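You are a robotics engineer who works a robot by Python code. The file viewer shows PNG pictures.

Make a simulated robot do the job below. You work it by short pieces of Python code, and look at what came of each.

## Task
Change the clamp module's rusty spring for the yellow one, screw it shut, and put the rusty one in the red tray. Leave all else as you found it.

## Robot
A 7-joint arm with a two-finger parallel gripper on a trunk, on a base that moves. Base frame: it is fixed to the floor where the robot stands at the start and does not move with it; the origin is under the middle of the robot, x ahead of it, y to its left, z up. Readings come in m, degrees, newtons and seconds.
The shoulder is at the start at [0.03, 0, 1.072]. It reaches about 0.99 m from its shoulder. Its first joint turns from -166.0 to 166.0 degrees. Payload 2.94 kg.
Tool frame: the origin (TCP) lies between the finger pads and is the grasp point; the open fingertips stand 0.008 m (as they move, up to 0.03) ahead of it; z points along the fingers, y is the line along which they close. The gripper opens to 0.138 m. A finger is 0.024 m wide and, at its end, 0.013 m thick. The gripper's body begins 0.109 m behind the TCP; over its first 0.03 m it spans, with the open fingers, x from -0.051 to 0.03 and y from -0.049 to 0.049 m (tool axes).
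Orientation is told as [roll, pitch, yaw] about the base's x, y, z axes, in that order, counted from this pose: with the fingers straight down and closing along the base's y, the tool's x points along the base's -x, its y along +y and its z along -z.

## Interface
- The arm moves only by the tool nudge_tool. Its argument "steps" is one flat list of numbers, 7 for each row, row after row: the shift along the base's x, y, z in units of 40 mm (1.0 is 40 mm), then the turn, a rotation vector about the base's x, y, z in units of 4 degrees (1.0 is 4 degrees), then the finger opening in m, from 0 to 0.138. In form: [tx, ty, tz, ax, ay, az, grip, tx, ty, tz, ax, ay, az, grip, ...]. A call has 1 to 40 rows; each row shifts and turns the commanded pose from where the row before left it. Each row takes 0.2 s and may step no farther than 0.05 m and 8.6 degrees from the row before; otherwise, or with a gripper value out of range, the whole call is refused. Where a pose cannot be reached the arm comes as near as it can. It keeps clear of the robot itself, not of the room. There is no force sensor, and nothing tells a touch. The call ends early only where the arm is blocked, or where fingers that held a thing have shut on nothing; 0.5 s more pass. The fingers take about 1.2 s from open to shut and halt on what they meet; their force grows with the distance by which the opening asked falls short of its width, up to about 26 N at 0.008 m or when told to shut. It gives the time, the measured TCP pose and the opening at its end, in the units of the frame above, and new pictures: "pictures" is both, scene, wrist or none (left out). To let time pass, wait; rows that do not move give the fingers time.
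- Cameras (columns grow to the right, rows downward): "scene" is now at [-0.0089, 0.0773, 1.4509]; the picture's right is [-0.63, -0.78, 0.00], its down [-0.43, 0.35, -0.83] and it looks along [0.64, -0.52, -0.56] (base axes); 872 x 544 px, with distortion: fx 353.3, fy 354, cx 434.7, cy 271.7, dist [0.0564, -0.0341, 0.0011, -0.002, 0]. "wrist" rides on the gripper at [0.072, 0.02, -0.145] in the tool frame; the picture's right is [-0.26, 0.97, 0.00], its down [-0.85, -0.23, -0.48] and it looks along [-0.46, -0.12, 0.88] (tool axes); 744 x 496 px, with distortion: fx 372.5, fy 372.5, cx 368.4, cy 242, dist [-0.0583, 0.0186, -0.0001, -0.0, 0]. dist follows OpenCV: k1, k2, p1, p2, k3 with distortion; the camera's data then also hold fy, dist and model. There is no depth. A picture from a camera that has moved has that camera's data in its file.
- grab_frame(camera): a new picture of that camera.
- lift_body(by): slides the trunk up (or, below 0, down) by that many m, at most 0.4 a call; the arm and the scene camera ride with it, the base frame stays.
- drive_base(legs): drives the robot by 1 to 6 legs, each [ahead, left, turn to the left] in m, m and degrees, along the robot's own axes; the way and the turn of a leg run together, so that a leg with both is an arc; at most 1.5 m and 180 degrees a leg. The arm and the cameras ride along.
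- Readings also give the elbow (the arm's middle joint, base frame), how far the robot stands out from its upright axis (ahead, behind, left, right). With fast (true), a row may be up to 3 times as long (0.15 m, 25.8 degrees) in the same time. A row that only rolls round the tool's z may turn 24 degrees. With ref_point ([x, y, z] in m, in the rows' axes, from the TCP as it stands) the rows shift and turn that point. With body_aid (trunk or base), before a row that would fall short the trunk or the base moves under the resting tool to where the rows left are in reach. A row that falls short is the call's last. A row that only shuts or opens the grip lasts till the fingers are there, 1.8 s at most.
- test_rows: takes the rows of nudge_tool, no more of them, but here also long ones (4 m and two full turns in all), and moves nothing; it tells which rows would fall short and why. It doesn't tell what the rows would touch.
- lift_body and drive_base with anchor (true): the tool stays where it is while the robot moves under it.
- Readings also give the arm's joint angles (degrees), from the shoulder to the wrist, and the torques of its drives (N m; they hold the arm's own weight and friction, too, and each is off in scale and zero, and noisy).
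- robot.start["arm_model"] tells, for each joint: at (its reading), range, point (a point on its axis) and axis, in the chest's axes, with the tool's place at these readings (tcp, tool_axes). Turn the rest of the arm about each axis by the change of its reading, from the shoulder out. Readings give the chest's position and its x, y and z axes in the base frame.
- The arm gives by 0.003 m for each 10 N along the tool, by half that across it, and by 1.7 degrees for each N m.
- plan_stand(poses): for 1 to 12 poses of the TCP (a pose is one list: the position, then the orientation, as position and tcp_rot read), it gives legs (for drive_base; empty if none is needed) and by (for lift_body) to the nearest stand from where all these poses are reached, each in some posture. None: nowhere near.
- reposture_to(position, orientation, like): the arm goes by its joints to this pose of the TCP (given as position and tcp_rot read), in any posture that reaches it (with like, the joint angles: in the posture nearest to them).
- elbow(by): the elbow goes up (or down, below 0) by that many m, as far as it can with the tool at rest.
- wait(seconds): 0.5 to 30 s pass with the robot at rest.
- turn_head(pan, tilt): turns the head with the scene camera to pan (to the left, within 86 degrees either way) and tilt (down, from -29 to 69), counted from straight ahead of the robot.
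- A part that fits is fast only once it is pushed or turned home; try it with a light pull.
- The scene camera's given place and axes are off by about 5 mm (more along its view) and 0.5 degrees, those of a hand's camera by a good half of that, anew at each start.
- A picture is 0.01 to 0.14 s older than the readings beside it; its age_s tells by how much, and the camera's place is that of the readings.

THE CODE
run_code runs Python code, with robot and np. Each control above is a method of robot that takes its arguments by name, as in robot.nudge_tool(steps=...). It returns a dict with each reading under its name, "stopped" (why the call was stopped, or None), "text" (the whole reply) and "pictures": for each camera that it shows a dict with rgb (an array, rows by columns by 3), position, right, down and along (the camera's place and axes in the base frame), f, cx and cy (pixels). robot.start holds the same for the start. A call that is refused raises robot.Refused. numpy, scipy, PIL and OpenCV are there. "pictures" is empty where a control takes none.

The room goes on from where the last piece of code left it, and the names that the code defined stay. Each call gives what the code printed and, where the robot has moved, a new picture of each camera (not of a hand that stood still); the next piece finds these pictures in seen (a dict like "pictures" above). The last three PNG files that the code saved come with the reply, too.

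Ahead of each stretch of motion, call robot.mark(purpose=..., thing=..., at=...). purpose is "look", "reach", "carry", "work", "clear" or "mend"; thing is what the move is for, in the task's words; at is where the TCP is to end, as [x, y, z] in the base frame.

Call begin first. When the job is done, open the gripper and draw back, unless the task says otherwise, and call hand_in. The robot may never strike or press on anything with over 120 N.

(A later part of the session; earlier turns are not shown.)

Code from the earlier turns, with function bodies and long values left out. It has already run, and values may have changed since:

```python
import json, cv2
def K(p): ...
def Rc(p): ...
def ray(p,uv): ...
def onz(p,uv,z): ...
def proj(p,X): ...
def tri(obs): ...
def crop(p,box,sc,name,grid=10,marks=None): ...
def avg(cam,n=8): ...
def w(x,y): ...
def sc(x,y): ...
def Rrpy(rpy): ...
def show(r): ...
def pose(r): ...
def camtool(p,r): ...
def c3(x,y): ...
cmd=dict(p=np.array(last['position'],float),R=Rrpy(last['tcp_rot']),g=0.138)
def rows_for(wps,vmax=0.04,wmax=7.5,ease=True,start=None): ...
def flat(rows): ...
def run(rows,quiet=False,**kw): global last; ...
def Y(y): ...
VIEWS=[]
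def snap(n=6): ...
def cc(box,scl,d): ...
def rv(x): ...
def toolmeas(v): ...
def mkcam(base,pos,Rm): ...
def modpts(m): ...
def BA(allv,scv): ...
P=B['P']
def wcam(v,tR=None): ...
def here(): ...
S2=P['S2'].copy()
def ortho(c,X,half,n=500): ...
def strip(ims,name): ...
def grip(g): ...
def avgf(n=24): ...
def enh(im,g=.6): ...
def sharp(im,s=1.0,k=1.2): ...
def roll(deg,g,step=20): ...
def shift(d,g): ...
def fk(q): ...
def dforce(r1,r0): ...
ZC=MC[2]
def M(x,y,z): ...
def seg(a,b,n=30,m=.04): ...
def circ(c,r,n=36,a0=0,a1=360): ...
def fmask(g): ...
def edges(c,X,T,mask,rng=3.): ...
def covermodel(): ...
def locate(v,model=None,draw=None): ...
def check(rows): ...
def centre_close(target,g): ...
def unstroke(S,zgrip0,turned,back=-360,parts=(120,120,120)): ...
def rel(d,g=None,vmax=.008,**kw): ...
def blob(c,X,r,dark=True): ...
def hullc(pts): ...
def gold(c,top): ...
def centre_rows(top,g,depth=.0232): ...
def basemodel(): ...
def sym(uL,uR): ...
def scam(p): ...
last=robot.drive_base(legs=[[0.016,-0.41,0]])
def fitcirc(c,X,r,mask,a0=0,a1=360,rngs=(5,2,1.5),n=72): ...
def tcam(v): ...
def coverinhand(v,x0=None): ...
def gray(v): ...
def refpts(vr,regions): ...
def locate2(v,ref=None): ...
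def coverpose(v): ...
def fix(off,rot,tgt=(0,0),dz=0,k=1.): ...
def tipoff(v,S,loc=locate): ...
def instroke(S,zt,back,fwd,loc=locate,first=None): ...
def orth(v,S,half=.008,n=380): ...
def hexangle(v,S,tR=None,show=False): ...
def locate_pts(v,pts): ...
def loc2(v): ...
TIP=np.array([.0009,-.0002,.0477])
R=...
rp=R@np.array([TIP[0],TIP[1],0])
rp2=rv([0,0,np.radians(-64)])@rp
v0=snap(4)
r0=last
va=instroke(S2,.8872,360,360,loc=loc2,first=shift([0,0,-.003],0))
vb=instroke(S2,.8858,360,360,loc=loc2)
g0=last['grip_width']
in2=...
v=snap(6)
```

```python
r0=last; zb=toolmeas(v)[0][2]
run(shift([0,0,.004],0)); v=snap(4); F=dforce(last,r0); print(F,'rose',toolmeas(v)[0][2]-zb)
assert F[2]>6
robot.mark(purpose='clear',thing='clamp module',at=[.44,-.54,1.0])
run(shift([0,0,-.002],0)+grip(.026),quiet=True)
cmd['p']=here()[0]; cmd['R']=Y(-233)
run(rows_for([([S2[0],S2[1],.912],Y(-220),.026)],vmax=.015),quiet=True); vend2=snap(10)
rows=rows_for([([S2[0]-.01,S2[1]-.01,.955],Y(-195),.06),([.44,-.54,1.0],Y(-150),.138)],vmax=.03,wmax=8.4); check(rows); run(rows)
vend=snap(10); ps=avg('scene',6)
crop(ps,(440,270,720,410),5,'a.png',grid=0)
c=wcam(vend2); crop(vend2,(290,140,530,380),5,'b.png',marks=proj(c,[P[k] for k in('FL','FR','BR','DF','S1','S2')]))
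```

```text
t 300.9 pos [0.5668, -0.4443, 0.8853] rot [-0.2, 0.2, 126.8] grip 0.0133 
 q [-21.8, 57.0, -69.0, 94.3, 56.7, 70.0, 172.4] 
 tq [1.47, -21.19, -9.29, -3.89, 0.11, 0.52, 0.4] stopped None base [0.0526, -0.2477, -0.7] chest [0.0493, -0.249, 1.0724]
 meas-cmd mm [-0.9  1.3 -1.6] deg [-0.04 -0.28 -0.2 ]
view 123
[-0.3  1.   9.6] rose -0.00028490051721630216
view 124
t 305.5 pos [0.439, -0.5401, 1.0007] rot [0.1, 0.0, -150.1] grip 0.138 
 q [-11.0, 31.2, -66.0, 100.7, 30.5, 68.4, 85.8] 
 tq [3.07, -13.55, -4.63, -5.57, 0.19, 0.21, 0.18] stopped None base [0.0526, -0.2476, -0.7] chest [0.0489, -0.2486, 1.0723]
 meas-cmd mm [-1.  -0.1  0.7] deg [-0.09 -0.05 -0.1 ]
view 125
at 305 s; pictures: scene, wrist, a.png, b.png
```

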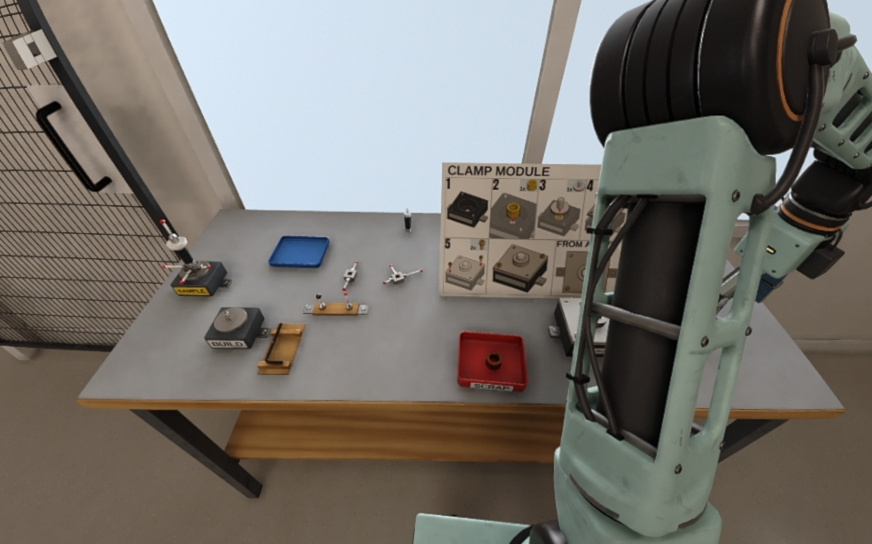

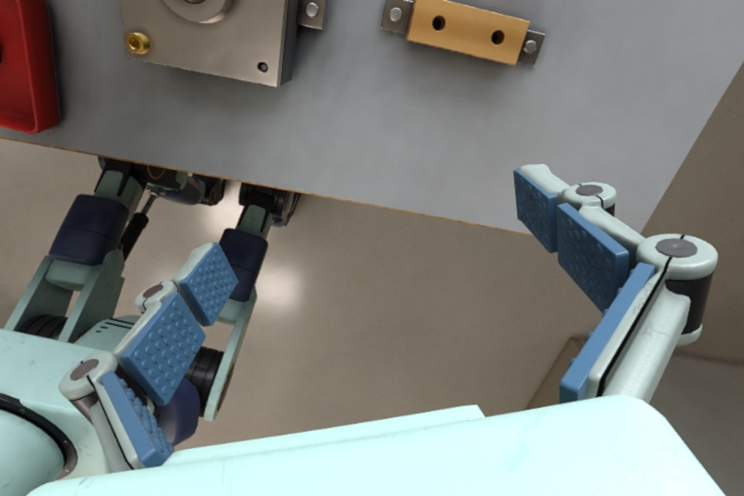

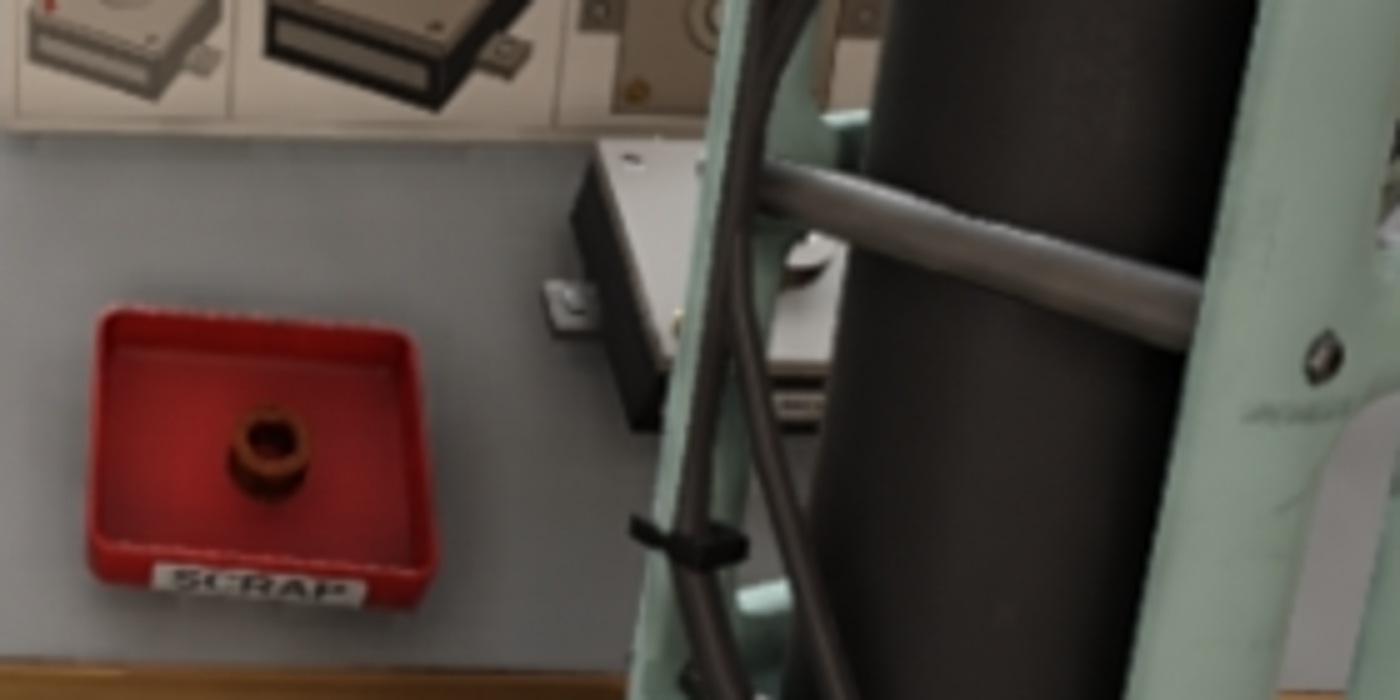

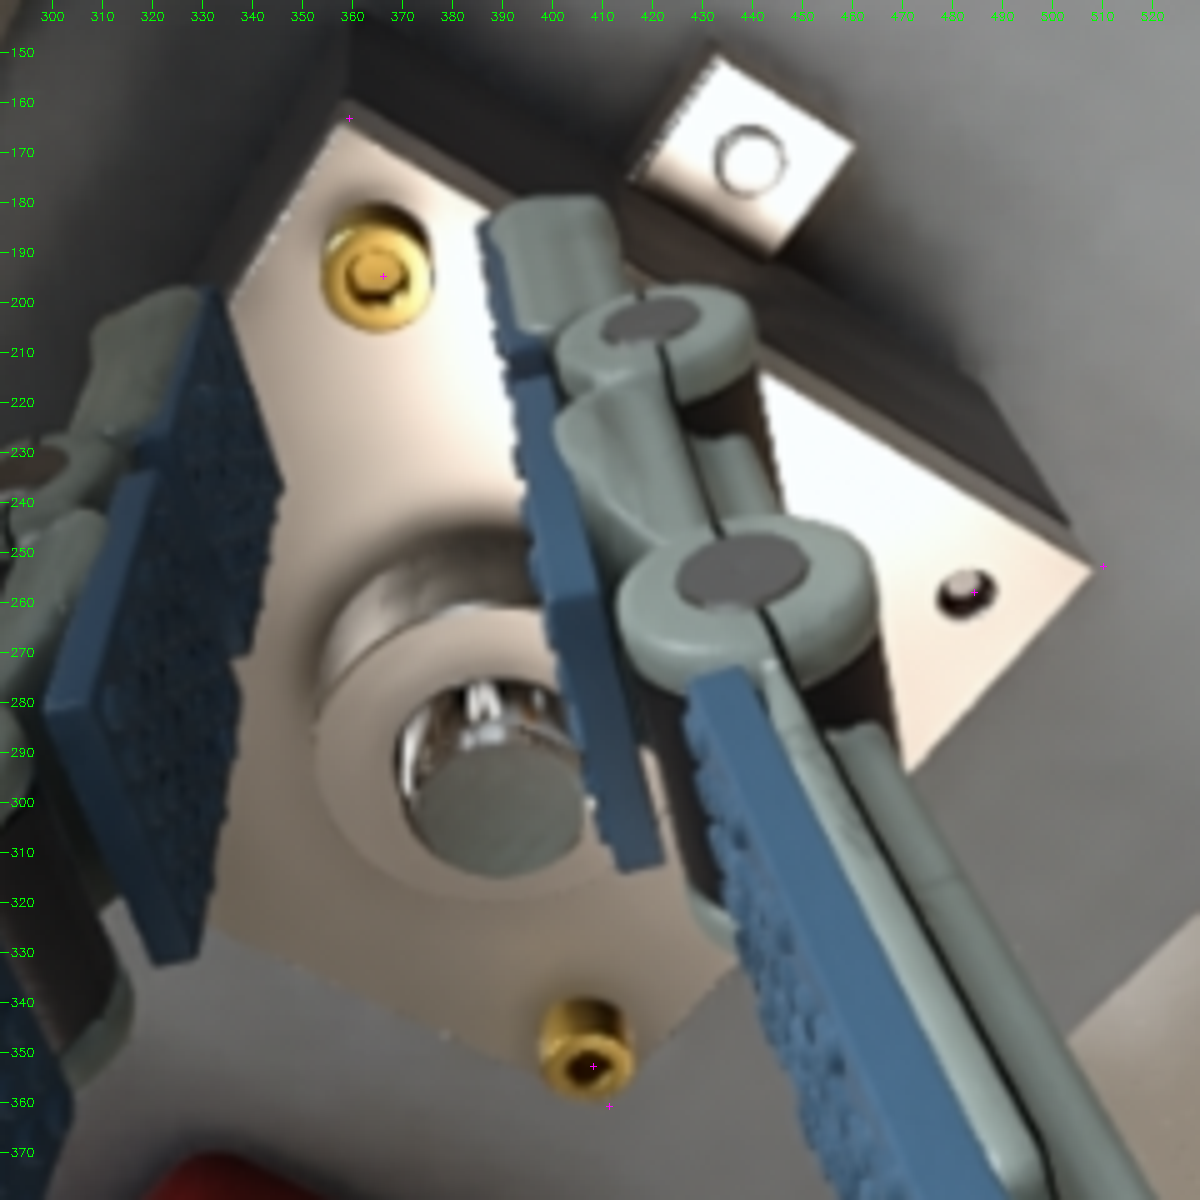

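Request:
hand_in()

```text
Handed in.
```

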